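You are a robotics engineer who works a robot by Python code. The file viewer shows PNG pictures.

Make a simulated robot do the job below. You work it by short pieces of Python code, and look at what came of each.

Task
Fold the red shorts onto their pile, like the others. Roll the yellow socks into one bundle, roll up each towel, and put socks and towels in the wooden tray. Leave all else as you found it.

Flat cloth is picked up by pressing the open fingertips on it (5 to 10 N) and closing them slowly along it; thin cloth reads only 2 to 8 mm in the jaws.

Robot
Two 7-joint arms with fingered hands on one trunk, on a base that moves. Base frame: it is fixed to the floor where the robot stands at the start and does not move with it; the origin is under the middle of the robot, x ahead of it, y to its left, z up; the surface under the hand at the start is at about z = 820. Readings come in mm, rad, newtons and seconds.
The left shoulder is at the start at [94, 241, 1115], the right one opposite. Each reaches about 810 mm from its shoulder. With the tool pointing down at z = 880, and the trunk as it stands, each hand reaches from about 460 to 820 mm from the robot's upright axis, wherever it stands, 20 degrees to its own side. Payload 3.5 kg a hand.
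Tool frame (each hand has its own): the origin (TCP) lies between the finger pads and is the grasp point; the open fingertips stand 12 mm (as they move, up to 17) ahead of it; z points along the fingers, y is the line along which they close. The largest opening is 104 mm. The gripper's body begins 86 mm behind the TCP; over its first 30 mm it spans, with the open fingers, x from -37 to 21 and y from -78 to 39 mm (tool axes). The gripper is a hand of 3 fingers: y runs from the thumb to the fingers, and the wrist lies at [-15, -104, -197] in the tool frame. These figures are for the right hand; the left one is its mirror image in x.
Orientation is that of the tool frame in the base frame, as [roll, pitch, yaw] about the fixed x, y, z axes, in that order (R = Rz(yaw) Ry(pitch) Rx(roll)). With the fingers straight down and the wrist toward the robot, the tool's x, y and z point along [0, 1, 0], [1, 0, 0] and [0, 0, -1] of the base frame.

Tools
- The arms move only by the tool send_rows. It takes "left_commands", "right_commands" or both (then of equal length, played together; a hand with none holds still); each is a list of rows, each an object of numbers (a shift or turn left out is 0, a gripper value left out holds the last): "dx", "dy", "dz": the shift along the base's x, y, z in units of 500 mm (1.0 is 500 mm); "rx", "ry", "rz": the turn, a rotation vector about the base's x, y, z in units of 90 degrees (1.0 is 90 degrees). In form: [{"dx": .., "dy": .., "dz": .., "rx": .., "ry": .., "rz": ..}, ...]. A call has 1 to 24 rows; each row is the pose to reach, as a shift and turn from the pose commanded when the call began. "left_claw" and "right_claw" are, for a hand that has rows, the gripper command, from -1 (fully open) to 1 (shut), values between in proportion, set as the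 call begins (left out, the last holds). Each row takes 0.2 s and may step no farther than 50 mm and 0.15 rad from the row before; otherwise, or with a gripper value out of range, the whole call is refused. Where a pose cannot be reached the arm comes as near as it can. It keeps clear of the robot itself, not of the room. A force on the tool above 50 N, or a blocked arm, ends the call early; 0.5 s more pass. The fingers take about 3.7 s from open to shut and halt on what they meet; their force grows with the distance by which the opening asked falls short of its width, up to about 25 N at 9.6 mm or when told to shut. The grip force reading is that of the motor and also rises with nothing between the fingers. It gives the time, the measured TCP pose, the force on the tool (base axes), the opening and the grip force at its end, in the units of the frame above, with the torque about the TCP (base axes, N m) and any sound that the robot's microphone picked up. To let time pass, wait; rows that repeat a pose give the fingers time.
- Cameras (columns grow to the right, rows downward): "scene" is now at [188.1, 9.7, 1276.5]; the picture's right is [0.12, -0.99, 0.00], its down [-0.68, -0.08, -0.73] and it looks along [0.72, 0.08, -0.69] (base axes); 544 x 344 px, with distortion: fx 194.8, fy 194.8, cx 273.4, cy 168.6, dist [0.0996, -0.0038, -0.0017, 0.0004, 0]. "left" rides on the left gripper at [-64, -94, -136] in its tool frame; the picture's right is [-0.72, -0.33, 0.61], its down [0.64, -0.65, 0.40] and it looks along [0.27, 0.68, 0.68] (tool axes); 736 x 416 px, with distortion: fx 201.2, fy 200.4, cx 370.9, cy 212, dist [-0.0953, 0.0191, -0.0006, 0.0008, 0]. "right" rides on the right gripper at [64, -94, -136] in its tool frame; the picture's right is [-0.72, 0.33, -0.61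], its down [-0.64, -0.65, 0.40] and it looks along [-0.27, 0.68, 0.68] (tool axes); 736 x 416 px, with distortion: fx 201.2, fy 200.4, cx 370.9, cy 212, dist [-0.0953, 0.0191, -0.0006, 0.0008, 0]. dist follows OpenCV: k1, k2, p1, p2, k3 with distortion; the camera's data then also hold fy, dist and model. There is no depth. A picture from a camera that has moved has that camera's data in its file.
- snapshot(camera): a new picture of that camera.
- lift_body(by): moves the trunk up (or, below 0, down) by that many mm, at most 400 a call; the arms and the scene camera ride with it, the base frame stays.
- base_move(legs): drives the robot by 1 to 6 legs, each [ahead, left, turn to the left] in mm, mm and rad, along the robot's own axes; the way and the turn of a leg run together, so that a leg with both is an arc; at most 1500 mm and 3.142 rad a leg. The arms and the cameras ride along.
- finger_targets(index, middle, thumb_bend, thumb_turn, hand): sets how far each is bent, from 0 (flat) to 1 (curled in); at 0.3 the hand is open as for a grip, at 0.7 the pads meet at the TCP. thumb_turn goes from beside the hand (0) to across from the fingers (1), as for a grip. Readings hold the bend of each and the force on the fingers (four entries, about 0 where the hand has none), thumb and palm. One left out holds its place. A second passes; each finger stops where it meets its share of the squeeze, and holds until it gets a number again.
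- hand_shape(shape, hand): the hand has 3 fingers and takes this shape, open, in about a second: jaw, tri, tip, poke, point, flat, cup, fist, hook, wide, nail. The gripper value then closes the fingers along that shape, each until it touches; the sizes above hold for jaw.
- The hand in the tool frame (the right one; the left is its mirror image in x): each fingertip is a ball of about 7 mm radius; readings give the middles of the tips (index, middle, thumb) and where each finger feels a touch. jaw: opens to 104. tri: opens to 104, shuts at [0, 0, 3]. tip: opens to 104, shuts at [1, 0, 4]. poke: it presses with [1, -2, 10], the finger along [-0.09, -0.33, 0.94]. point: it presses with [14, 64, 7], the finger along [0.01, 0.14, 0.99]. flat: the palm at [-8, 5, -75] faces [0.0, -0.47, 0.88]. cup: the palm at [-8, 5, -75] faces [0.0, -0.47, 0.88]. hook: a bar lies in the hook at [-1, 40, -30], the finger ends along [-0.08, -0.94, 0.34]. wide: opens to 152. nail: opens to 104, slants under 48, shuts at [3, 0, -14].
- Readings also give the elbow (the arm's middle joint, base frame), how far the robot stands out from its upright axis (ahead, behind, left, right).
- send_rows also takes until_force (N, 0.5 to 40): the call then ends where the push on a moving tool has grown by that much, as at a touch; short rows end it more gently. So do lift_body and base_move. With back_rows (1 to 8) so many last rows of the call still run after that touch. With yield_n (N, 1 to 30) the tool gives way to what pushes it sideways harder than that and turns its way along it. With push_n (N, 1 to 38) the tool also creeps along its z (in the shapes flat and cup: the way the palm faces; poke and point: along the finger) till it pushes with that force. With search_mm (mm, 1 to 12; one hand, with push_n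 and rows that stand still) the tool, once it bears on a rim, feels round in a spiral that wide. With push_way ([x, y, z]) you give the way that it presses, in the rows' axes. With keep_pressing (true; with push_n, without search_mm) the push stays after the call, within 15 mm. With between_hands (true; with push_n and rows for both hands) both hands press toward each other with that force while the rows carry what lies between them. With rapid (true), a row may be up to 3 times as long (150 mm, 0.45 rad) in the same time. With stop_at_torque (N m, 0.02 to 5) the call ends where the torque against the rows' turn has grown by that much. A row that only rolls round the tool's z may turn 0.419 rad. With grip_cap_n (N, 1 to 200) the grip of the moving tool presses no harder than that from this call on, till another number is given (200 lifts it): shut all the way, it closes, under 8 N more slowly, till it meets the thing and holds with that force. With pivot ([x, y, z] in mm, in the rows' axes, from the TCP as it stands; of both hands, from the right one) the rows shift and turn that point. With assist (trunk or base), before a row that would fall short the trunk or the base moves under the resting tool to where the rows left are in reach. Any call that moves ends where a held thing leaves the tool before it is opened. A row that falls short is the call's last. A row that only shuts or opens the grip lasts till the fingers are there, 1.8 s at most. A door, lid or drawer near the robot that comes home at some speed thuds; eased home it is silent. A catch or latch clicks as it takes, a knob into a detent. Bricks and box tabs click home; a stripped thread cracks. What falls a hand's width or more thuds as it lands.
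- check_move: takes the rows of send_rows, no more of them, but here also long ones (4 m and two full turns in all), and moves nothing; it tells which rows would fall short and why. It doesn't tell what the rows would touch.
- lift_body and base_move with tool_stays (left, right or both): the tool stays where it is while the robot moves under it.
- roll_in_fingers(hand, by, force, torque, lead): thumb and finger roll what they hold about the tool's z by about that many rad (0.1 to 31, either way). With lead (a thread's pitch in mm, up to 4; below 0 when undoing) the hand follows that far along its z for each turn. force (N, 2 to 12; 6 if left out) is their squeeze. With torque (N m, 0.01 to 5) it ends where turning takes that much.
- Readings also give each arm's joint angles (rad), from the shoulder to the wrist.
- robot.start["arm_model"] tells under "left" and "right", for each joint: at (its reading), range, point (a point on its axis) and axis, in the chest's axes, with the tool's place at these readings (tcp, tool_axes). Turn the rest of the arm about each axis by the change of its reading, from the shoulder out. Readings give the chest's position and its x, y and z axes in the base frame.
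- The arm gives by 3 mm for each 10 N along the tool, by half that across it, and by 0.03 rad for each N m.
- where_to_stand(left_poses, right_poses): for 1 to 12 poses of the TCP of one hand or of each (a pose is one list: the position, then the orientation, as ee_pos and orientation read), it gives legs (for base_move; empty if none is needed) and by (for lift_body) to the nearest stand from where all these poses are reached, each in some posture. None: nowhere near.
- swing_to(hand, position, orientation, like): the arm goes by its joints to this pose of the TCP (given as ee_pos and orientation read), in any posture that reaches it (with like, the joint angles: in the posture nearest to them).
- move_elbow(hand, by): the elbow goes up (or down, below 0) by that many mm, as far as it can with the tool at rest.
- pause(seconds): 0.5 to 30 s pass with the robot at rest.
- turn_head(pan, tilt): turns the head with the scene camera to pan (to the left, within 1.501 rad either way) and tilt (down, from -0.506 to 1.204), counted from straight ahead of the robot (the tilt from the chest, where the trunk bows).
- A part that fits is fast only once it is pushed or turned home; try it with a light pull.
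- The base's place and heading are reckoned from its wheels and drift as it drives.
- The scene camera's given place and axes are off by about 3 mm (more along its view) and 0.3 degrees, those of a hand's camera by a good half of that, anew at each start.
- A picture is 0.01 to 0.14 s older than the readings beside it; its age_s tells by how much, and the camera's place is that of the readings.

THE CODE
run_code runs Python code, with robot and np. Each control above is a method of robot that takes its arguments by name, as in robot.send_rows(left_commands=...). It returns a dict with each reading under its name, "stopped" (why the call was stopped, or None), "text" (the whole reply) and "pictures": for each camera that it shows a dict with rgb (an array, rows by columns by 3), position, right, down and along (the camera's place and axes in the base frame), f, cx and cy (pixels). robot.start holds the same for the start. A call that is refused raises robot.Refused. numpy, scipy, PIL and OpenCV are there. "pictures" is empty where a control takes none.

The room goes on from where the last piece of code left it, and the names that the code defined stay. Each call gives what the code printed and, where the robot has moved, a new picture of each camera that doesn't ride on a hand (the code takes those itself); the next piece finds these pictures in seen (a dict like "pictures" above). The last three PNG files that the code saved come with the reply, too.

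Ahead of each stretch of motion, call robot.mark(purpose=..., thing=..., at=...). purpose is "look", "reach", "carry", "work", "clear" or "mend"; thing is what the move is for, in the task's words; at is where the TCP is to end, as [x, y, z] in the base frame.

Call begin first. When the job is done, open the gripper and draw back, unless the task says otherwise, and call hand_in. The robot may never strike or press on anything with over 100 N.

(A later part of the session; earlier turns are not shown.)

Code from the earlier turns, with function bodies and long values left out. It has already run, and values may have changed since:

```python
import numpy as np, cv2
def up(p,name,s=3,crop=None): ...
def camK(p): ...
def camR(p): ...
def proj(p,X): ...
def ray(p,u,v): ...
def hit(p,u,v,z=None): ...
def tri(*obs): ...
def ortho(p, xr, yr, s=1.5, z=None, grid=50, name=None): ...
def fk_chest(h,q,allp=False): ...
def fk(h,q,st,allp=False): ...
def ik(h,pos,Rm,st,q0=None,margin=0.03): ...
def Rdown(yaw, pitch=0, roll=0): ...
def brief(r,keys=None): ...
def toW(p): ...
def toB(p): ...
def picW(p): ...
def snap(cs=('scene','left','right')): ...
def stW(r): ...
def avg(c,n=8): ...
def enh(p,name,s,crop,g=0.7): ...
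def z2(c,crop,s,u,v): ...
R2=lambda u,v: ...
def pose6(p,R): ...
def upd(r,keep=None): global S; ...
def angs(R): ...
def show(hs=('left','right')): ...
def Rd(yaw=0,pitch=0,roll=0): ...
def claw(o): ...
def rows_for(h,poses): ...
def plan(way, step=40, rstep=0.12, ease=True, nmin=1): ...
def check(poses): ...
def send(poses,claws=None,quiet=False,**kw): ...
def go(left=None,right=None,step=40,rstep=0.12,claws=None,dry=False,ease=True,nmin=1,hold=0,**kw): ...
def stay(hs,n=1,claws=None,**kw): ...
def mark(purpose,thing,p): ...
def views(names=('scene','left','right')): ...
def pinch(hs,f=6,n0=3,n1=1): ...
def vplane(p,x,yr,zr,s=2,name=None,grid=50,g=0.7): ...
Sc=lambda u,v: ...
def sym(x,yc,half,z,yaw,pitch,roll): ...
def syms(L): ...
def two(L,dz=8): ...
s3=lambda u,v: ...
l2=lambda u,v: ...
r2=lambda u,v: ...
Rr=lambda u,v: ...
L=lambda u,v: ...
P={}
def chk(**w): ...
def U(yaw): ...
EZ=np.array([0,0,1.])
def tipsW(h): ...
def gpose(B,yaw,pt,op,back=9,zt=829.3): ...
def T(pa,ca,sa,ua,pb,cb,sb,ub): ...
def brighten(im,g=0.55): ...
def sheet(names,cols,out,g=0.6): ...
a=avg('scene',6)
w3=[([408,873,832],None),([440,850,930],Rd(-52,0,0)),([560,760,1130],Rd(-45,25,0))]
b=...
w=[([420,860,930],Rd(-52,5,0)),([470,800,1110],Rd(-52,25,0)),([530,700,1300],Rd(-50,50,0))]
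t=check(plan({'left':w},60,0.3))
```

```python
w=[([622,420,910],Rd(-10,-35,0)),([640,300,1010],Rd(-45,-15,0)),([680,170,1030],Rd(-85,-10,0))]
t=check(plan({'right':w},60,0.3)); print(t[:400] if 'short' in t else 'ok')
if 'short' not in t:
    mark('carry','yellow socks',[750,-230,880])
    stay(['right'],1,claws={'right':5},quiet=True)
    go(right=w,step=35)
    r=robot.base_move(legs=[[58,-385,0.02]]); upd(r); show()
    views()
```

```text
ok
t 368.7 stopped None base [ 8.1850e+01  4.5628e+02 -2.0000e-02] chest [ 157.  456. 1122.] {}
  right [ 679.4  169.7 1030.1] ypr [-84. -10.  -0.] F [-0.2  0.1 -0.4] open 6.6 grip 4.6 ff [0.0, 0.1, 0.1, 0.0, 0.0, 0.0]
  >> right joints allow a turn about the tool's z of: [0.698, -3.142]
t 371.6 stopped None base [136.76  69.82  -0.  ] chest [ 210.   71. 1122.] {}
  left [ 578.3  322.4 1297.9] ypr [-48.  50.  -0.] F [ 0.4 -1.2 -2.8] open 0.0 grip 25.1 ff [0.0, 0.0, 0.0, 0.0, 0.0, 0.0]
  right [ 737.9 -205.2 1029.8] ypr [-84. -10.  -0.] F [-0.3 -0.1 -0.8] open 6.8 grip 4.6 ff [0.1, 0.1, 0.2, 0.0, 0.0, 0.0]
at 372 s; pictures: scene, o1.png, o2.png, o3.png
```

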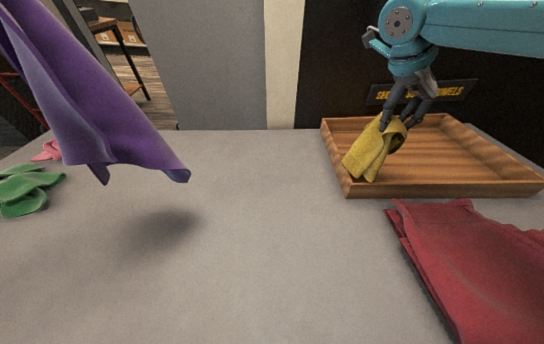

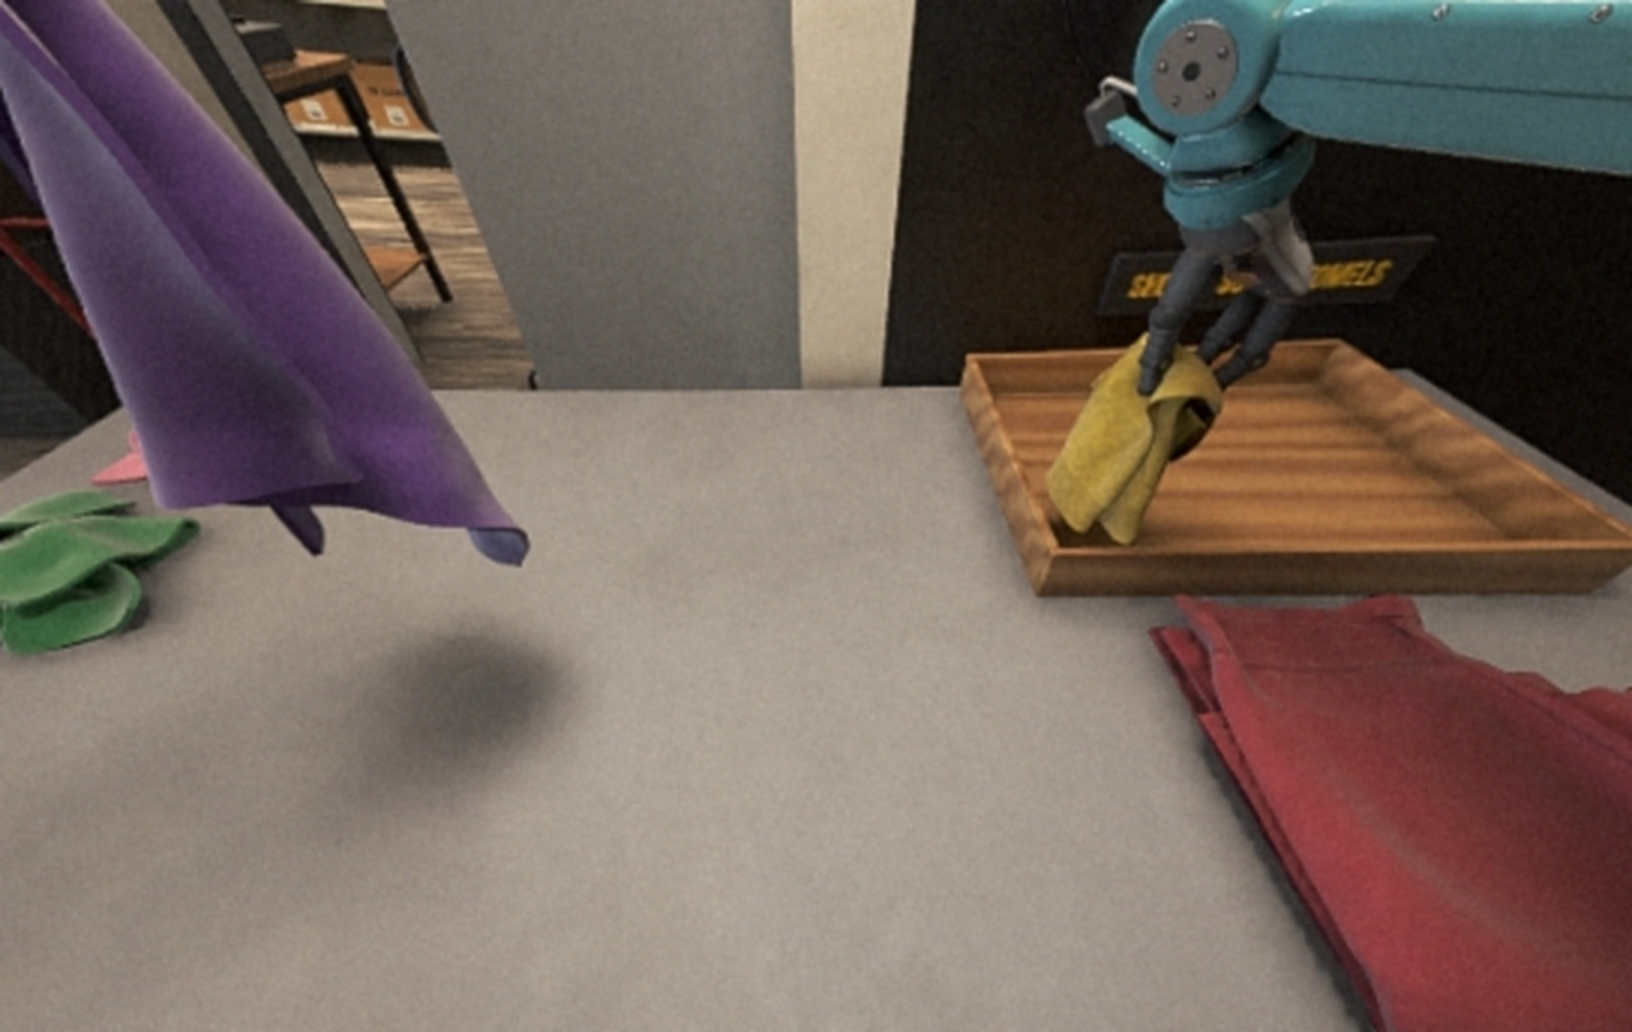

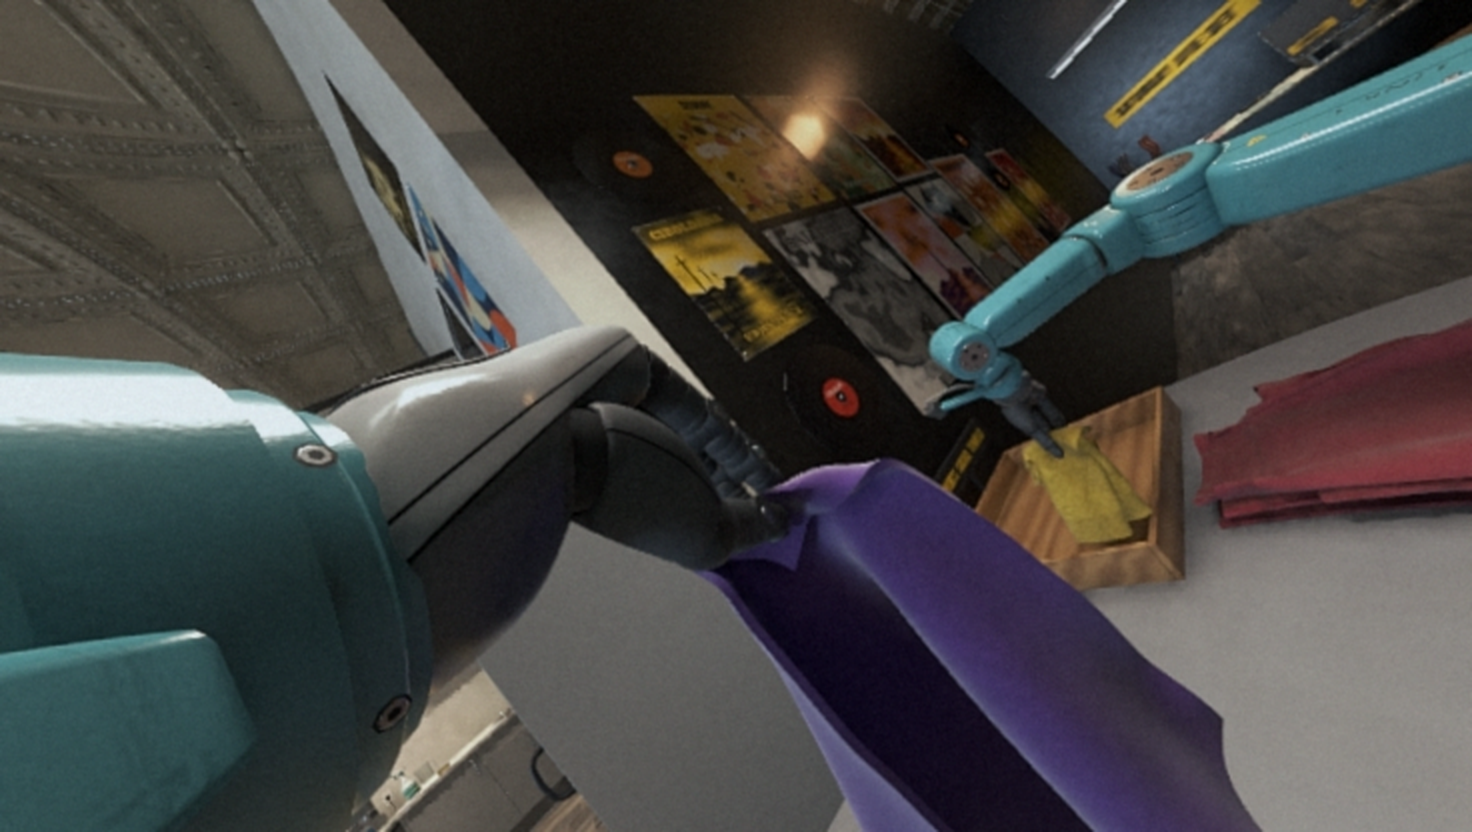

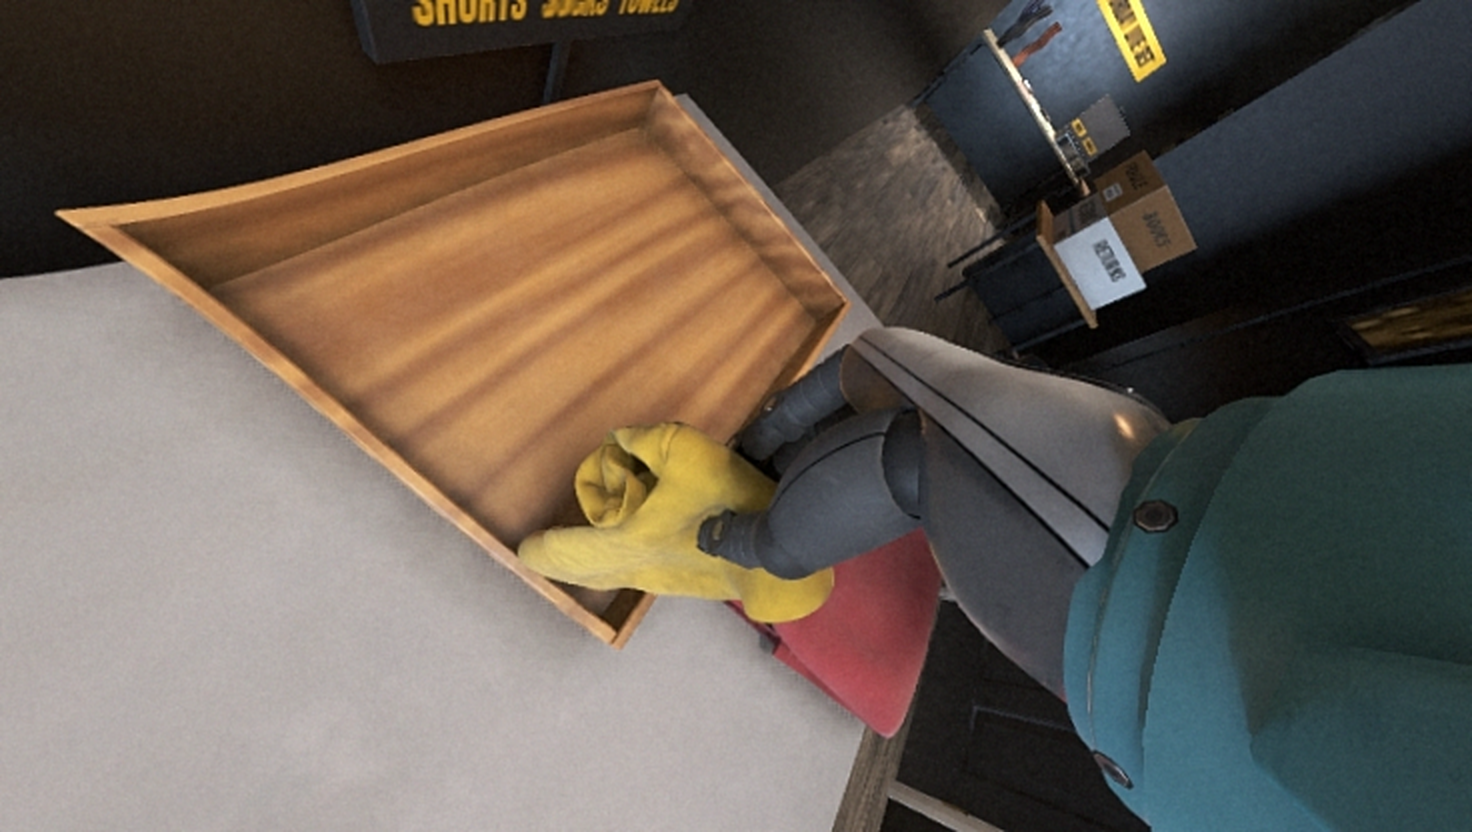

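```python
for nm,s_,r_ in (('rimNL',(1052,551),(620,648)),('rimFL',(967,354),(55,212)),('rimFR',(1337,339),(657,80)),('floorFR',(1310,380),(640,127))):
    print(nm,T(P['scene'],(0,0),3,s_,P['right'],(0,0),2,r_))
ortho(P['right'],(600,1100),(-700,-60),1.8,z=830,grid=50,name='o1.png')
ortho(P['scene'],(600,1100),(-700,-60),1.8,z=830,grid=50,name='o2.png')
print('tail',T(P['scene'],(0,0),3,(1082,533),P['left'],(0,0),2,(1133,538)),T(P['scene'],(0,0),3,(1128,544),P['left'],(0,0),2,(1150,512)))
```

```text
rimNL (array([ 688.8, -140.1,  886.1]), [2.9, 2.9])
rimFL (array([1059. , -129.7,  881.1]), [1.4, 1.4])
rimFR (array([1062.7, -595.3,  890. ]), [3.2, 3.2])
floorFR (array([1054.1, -588.5,  834.3]), [1.2, 1.2])
tail (array([ 724.7, -178.7,  871.4]), [1.4, 1.4]) (array([ 693.7, -202.9,  890.5]), [0.3, 0.3])
at 372 s; pictures: o1.png, o2.png
```

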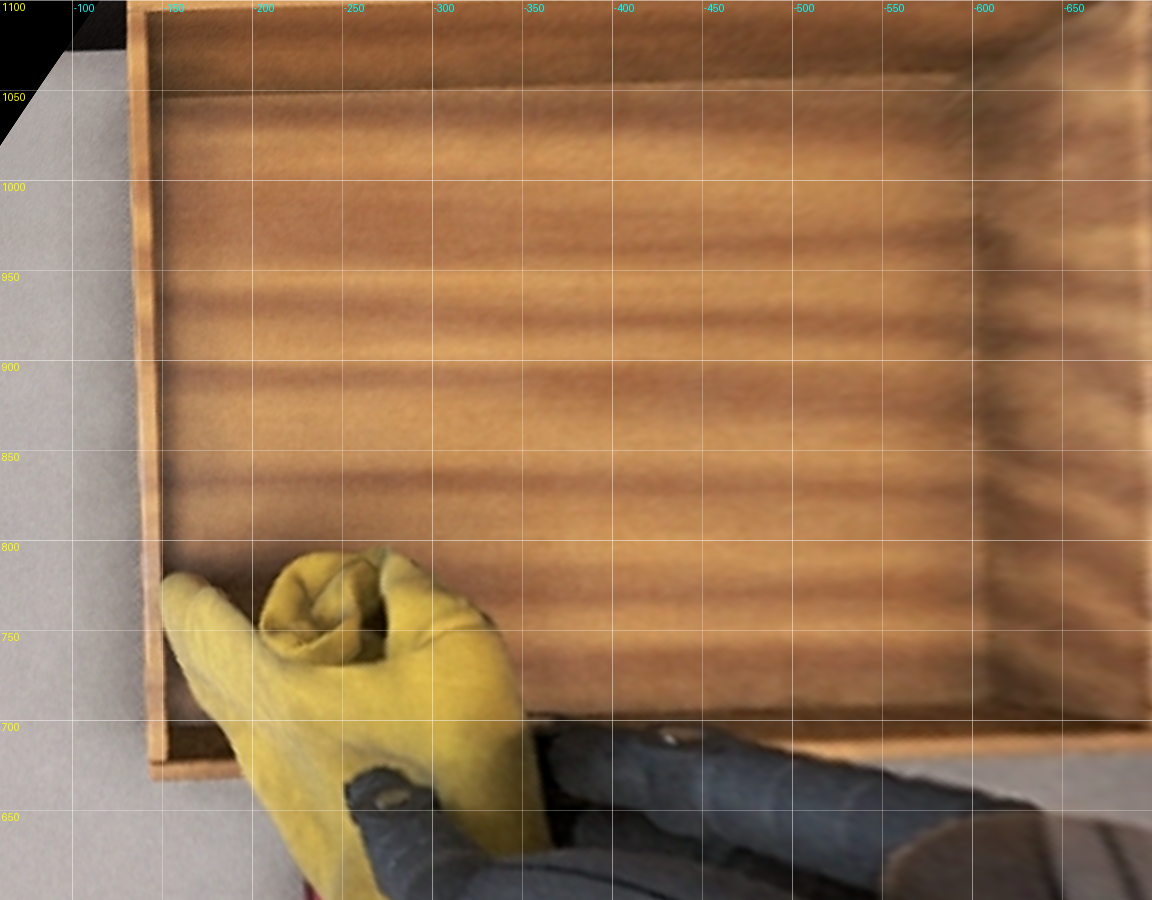

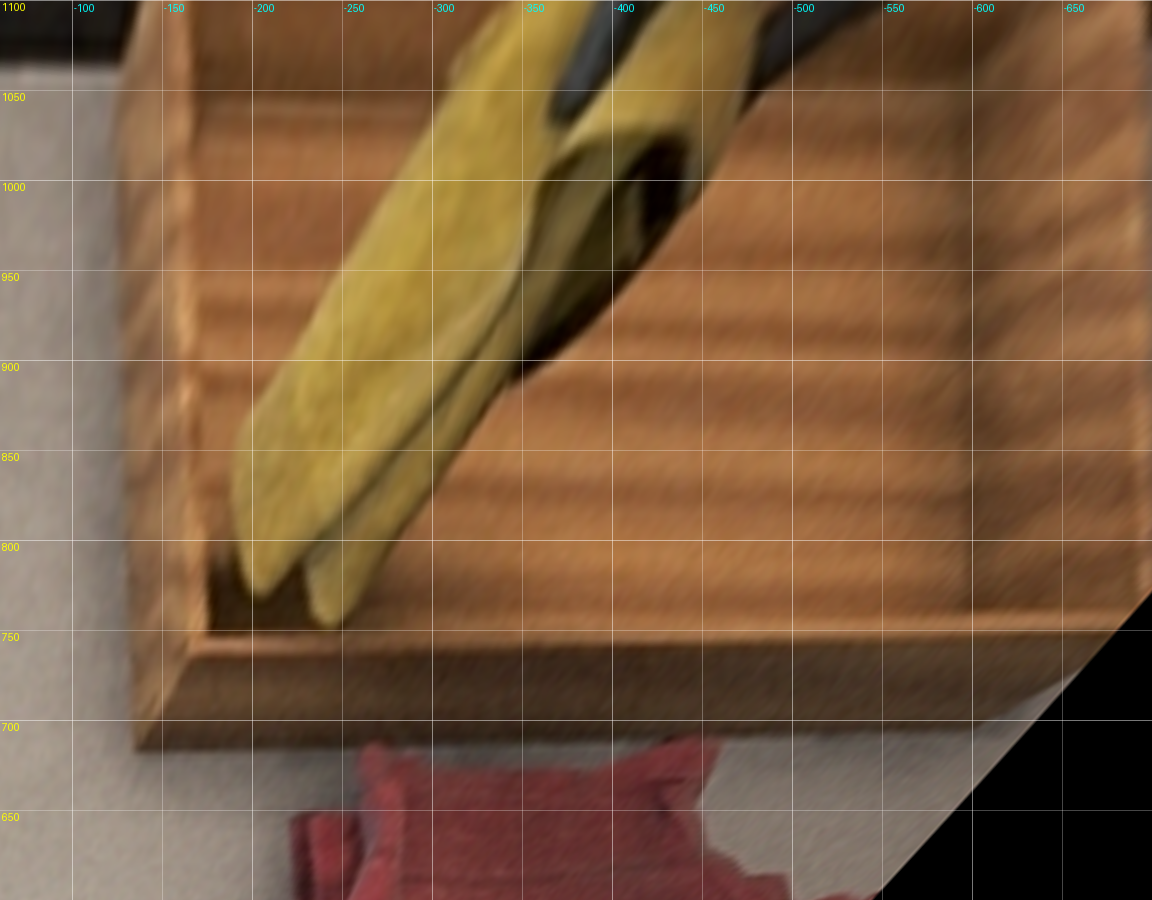

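```python
w=[([768,-240,1015],Rd(-86,-10,0)),([770,-238,982],Rd(-88,-10,0)),([770,-205,955],Rd(-88,-10,0)),([770,-180,928],Rd(-88,-15,0))]
w2=[([770,-205,902],Rd(-88,-35,0)),([770,-240,876],Rd(-88,-48,0))]
t=check(plan({'right':w+w2},60,0.3)); print(t[:400] if 'short' in t else 'ok')
if 'short' not in t:
    mark('carry','yellow socks',w2[-1][0])
    go(right=w,step=18)
    a=avg('scene',4); enh(a,'o1.png',9,(300,90,450,220),0.8)
    c_=avg('right',3); enh(c_,'o2.png',5,(220,150,480,360),0.9)
```

```text
ok
t 377.5 stopped None base [136.83  69.43  -0.  ] chest [ 210.   71. 1122.] {}
  right [ 770.3 -180.1  928.7] ypr [-88. -15.  -0.] F [ 0.1 -0.7 -1. ] open 4.0 grip 0.6 ff [0.0, 0.0, 0.0, 0.0, 0.0, 0.0]
  >> right joints allow a turn about the tool's z of: [0.524, -2.967]
scene noise 2.4374002507979937
right noise 10.04931695059922
at 378 s; pictures: scene, o1.png, o2.png
```

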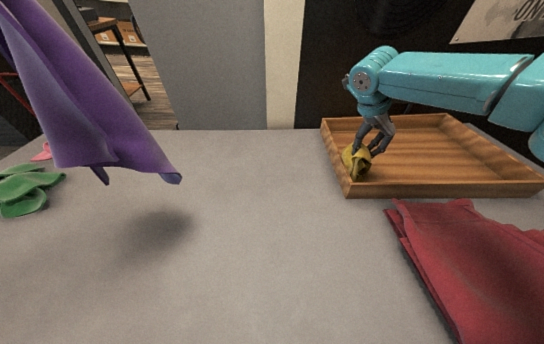

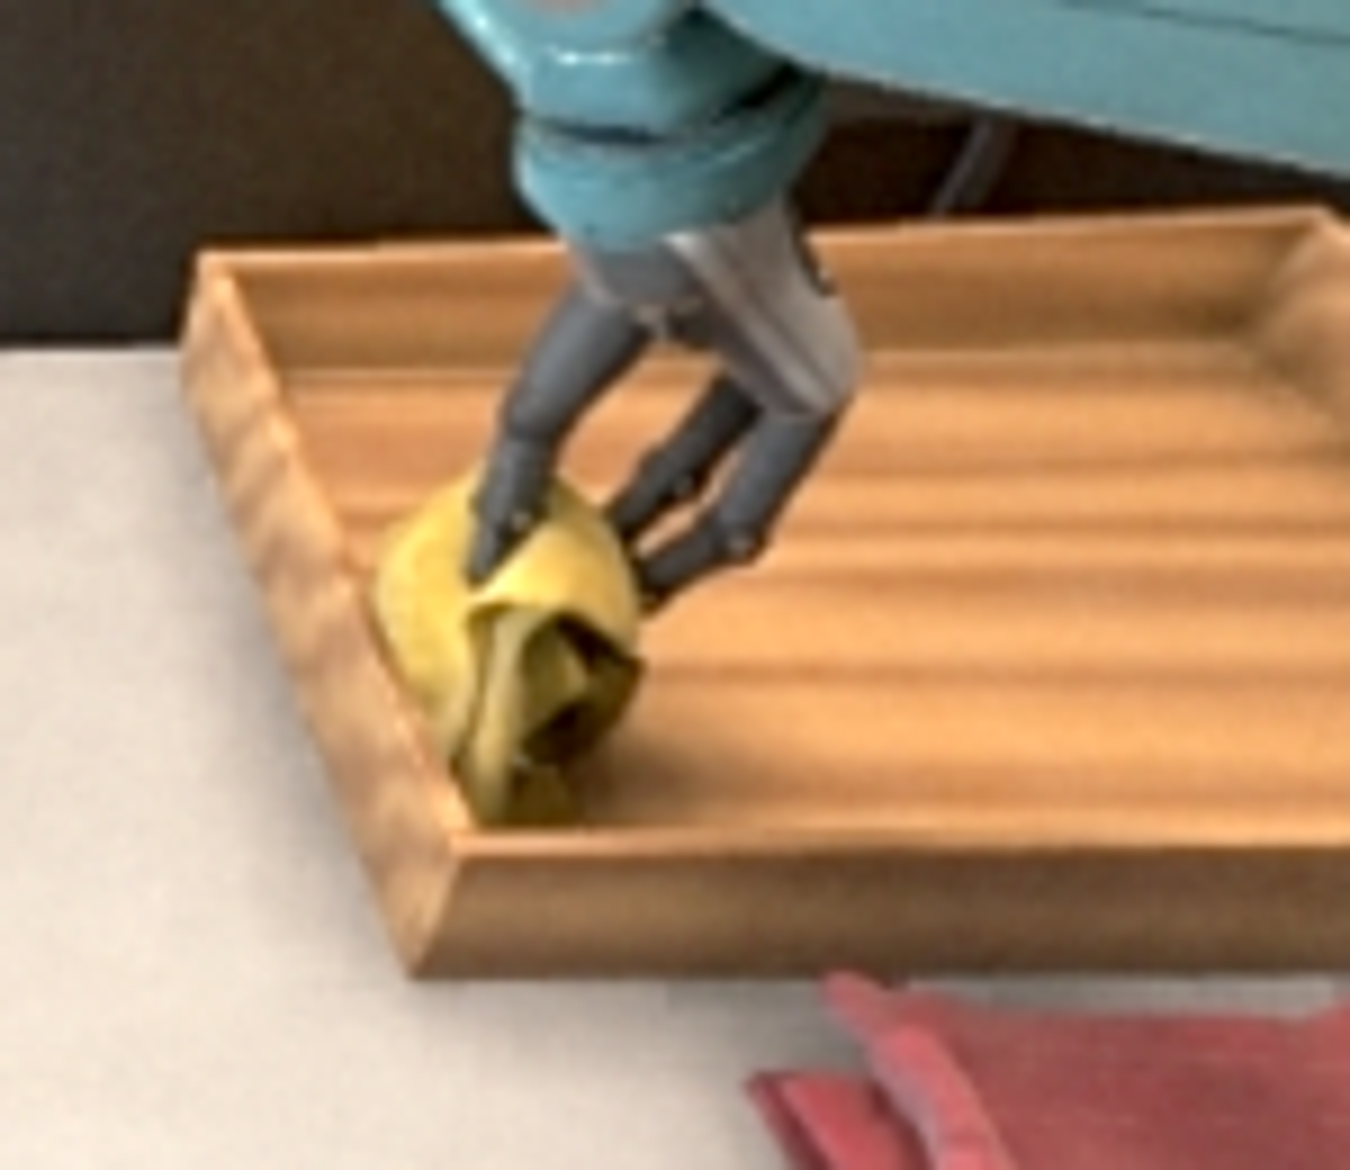

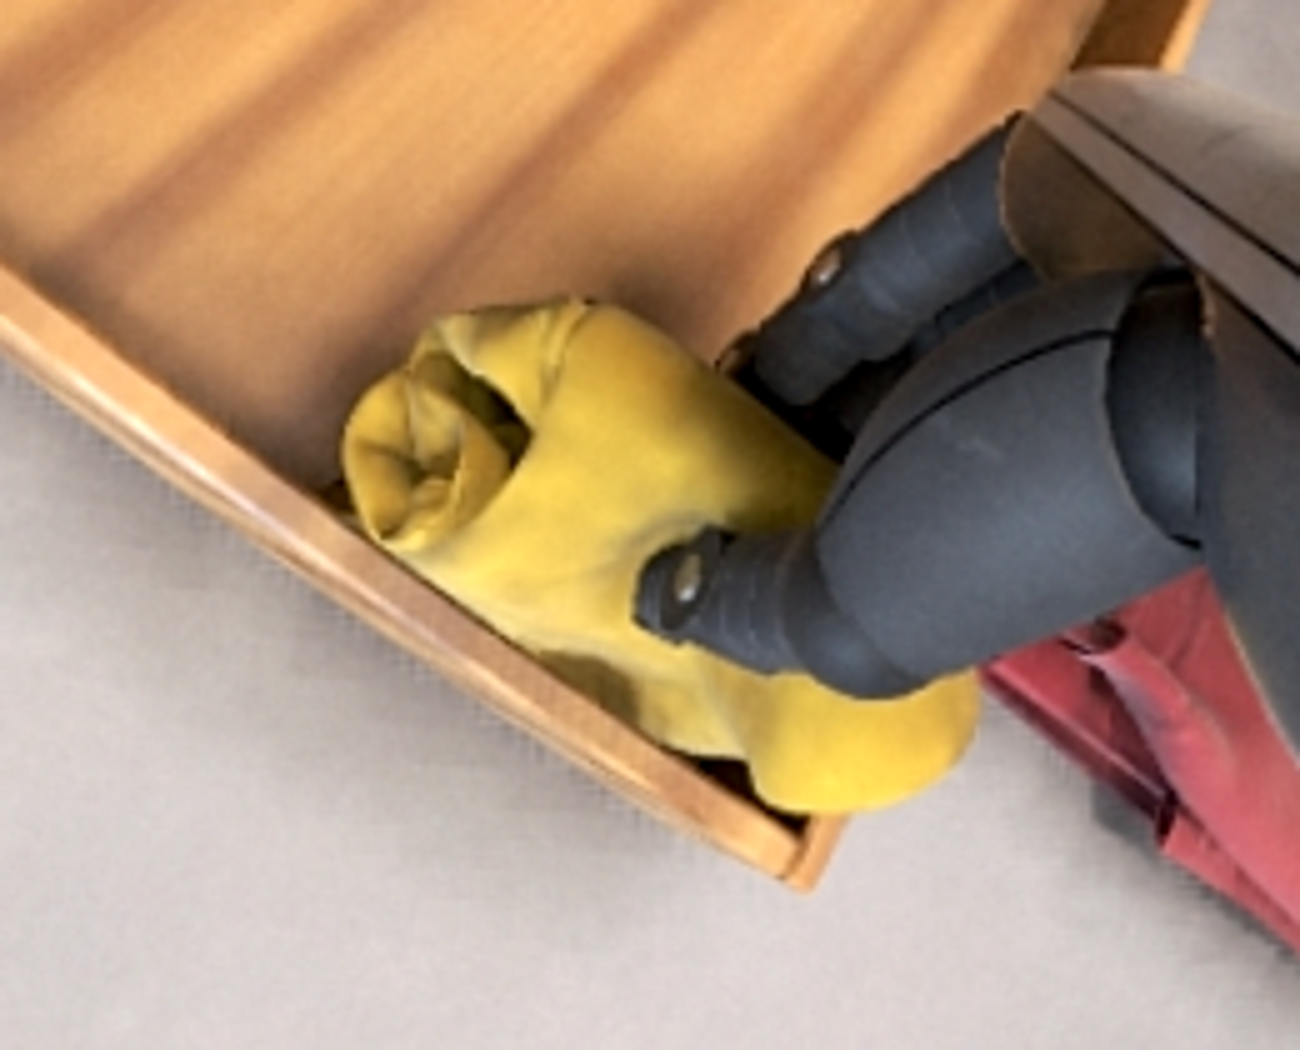

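```python
w2=[([770,-202,902],Rd(-88,-35,0)),([770,-230,876],Rd(-88,-48,0))]
go(right=w2,step=14,quiet=True)
p=np.array([770,-230,876.]); u=U(-88); d=0.74*u+0.67*EZ
mark('clear','yellow socks',[700,-170,1000])
go(right=[(p+4*d+3*EZ,None)],claws={'right':24},step=3,quiet=True)
w=[(p+32*d+3*EZ,Rd(-88,-42,0)),(p+26*u+65*EZ,Rd(-80,-25,0)),([700,-190,1000],Rd(-40,0,0))]
t=check(plan({'right':w},60,0.3)); print(t[:400] if 'short' in t else 'ok')
go(right=w,claws={'right':55},step=25)
a=avg('scene',4); enh(a,'o1.png',9,(300,90,450,220),0.8)
c_=avg('right',3); ortho(c_,(660,880),(-340,-110),4,z=855,grid=20,name='o2.png'); up(c_,'o3.png',2)
```

```text
ok
t 383.4 stopped None base [136.83  69.43  -0.  ] chest [ 211.   71. 1121.] {}
  right [ 700.1 -189.6 1000.4] ypr [-40.   0.   0.] F [-0.1  0.3 -0.2] open 53.0 grip 0.1 ff [0.0, 0.1, 0.0, 0.0, 0.0, 0.0]
  >> right joints allow a turn about the tool's z of: [1.92, -3.142]
scene noise 2.4387575524395806
right noise 8.07742170080825
at 383 s; pictures: scene, o1.png, o2.png, o3.png
```

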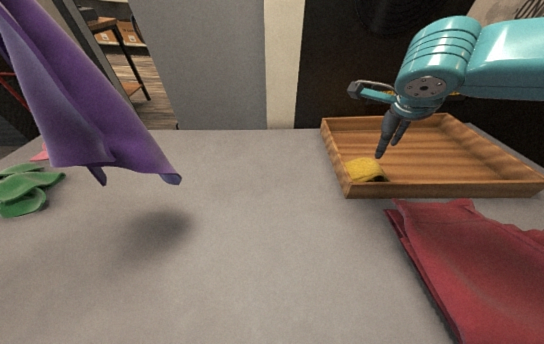

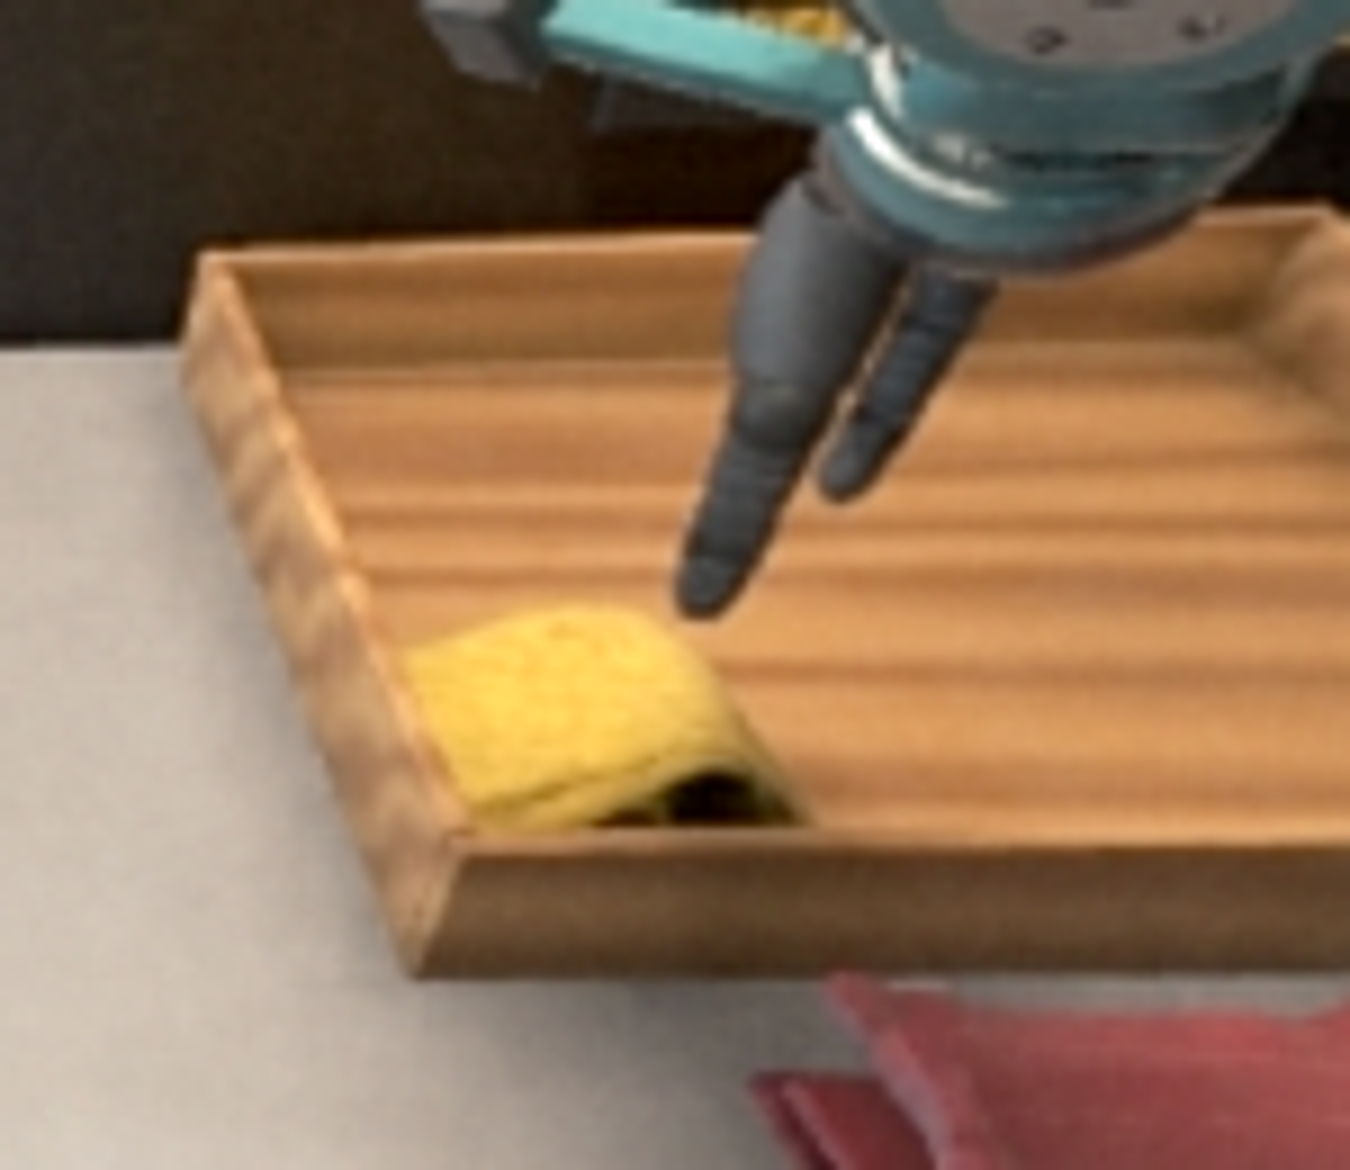

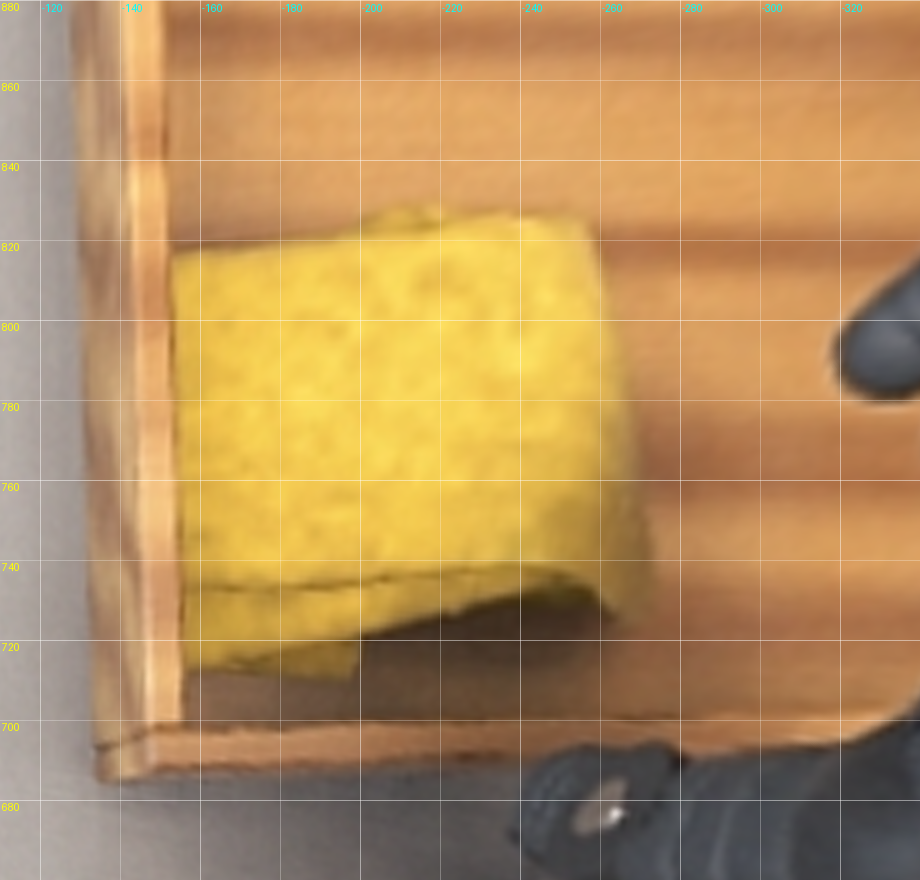

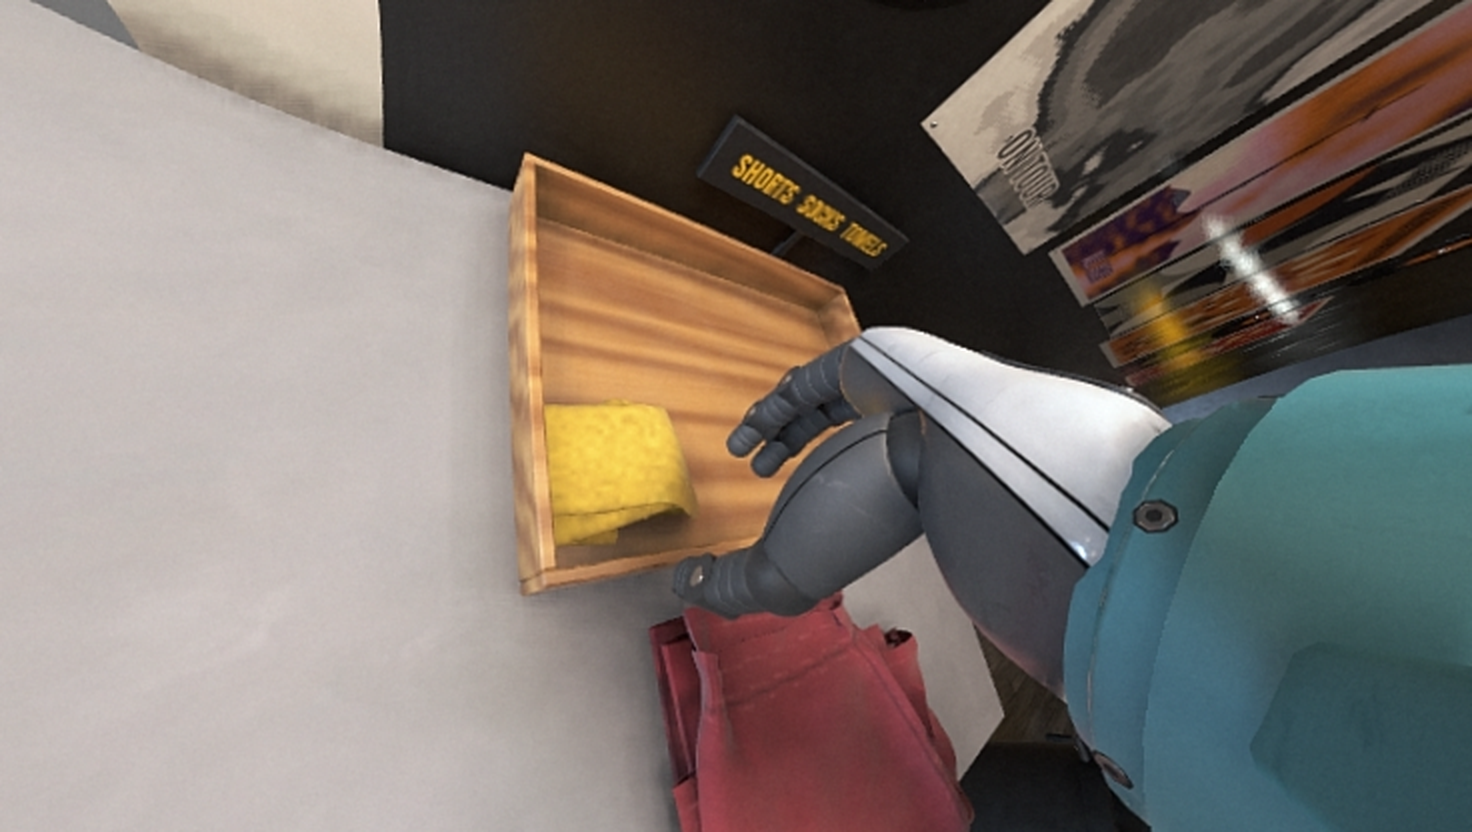

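```python
wl=[([640,230,1300],Rd(-48,50,0))]
wr=[([620,-60,1040],Rd(40,45,0))]
t=check(plan({'left':wl,'right':wr},60,0.3)); print(t[:400] if 'short' in t else 'ok')
if 'short' not in t:
    mark('reach','purple towel',wr[-1][0])
    go(left=wl,right=wr,claws={'right':70},step=25,rstep=0.13)
    a=avg('scene',5); c_=avg('right',4)
    enh(a,'o1.png',5,(40,0,330,260),0.55); enh(c_,'o2.png',2,(0,0,736,416),0.7)
```

```text
ok
t 386.7 stopped None base [136.83  69.43  -0.  ] chest [ 210.   71. 1121.] {}
  left [ 640.   230.1 1300.1] ypr [-48.  50.  -0.] F [ 1.2 -0.8 -2.4] open 0.0 grip 24.4 ff [0.0, 0.1, 0.1, 0.0, 0.0, 0.1]
  right [ 619.6  -60.2 1039.9] ypr [40. 45.  0.] F [ 1.9 -0.7  0.2] open 68.2 grip 0.1 ff [0.0, 0.0, 0.0, 0.1, 0.1, 0.0]
  >> left joints allow a turn about the tool's z of: [2.967, -3.316]
  >> right joints allow a turn about the tool's z of: [0.0, -4.538]
scene noise 3.019702248632011
right noise 2.922847207706243
at 388 s; pictures: scene, o1.png, o2.png
```

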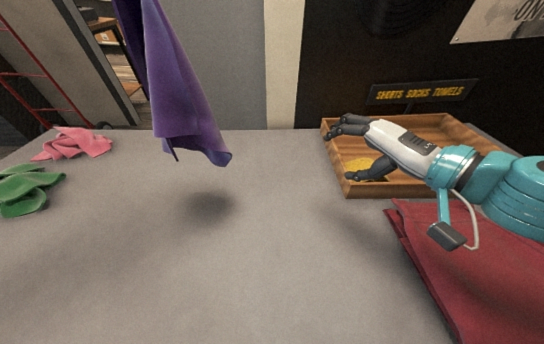

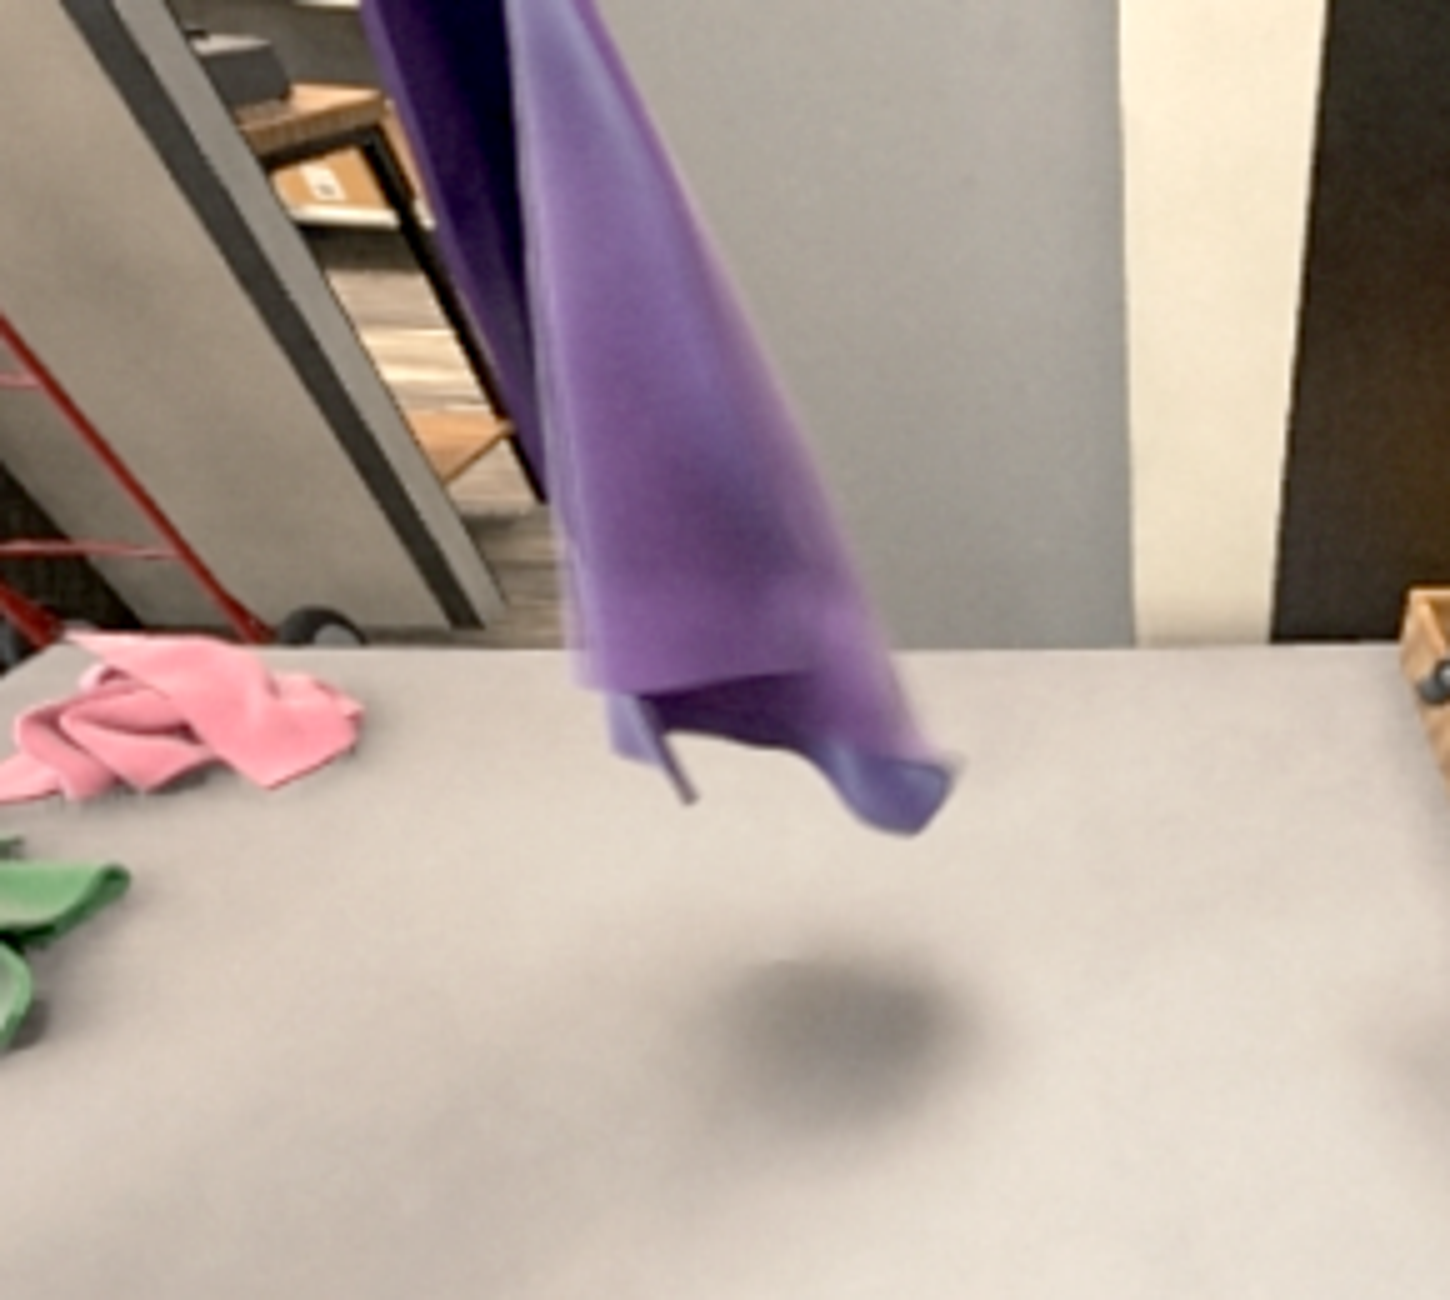

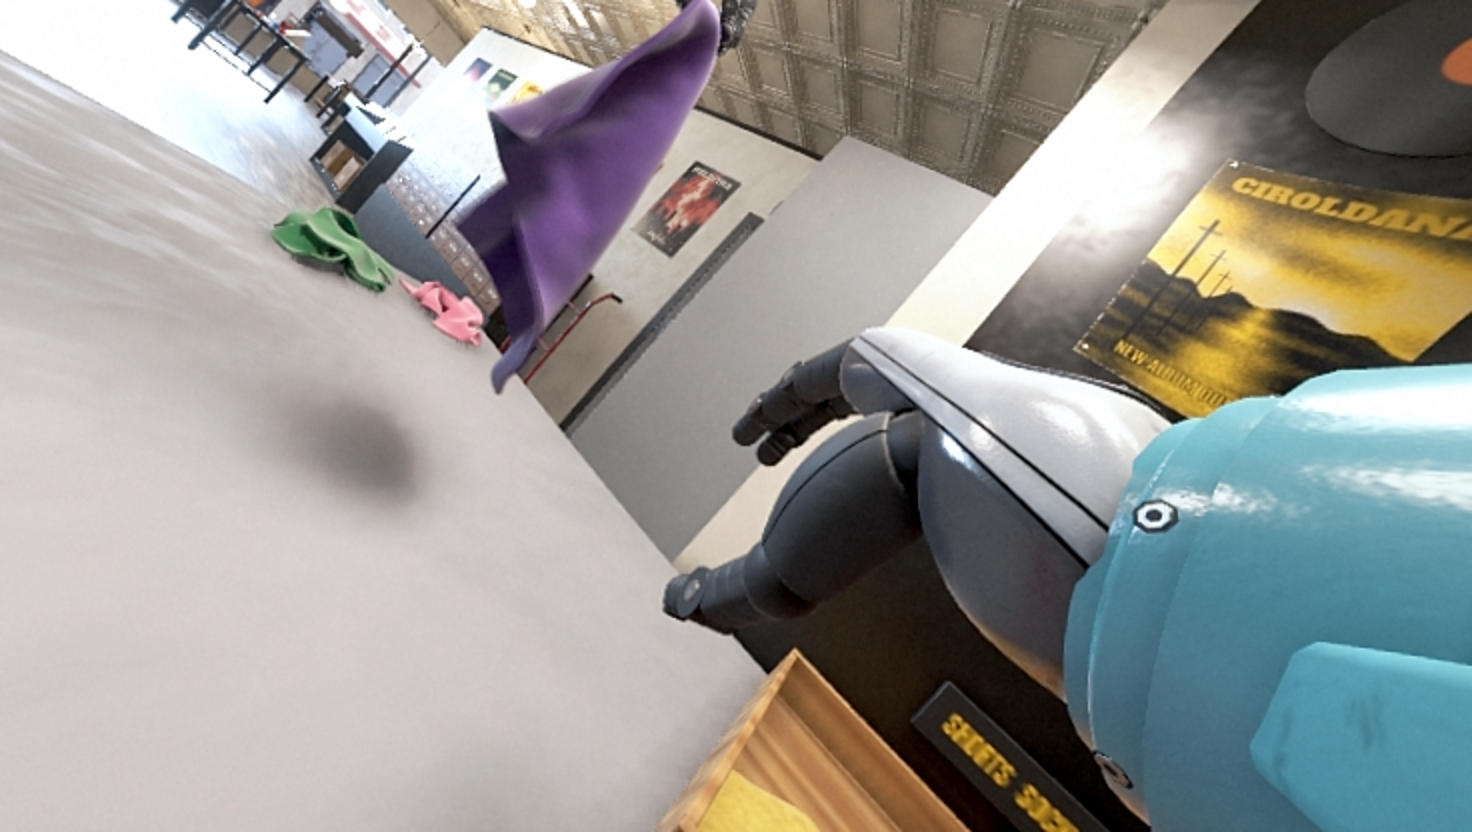

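```python
import time
time.sleep(1.5)
a=avg('scene',4); c_=avg('right',4)
enh(a,'o1.png',7,(100,0,260,190),0.5); enh(c_,'o2.png',6,(200,0,400,210),0.55)
```

```text
scene noise 2.446737488600091
right noise 11.523889309852285
at 390 s; pictures: o1.png, o2.png
```

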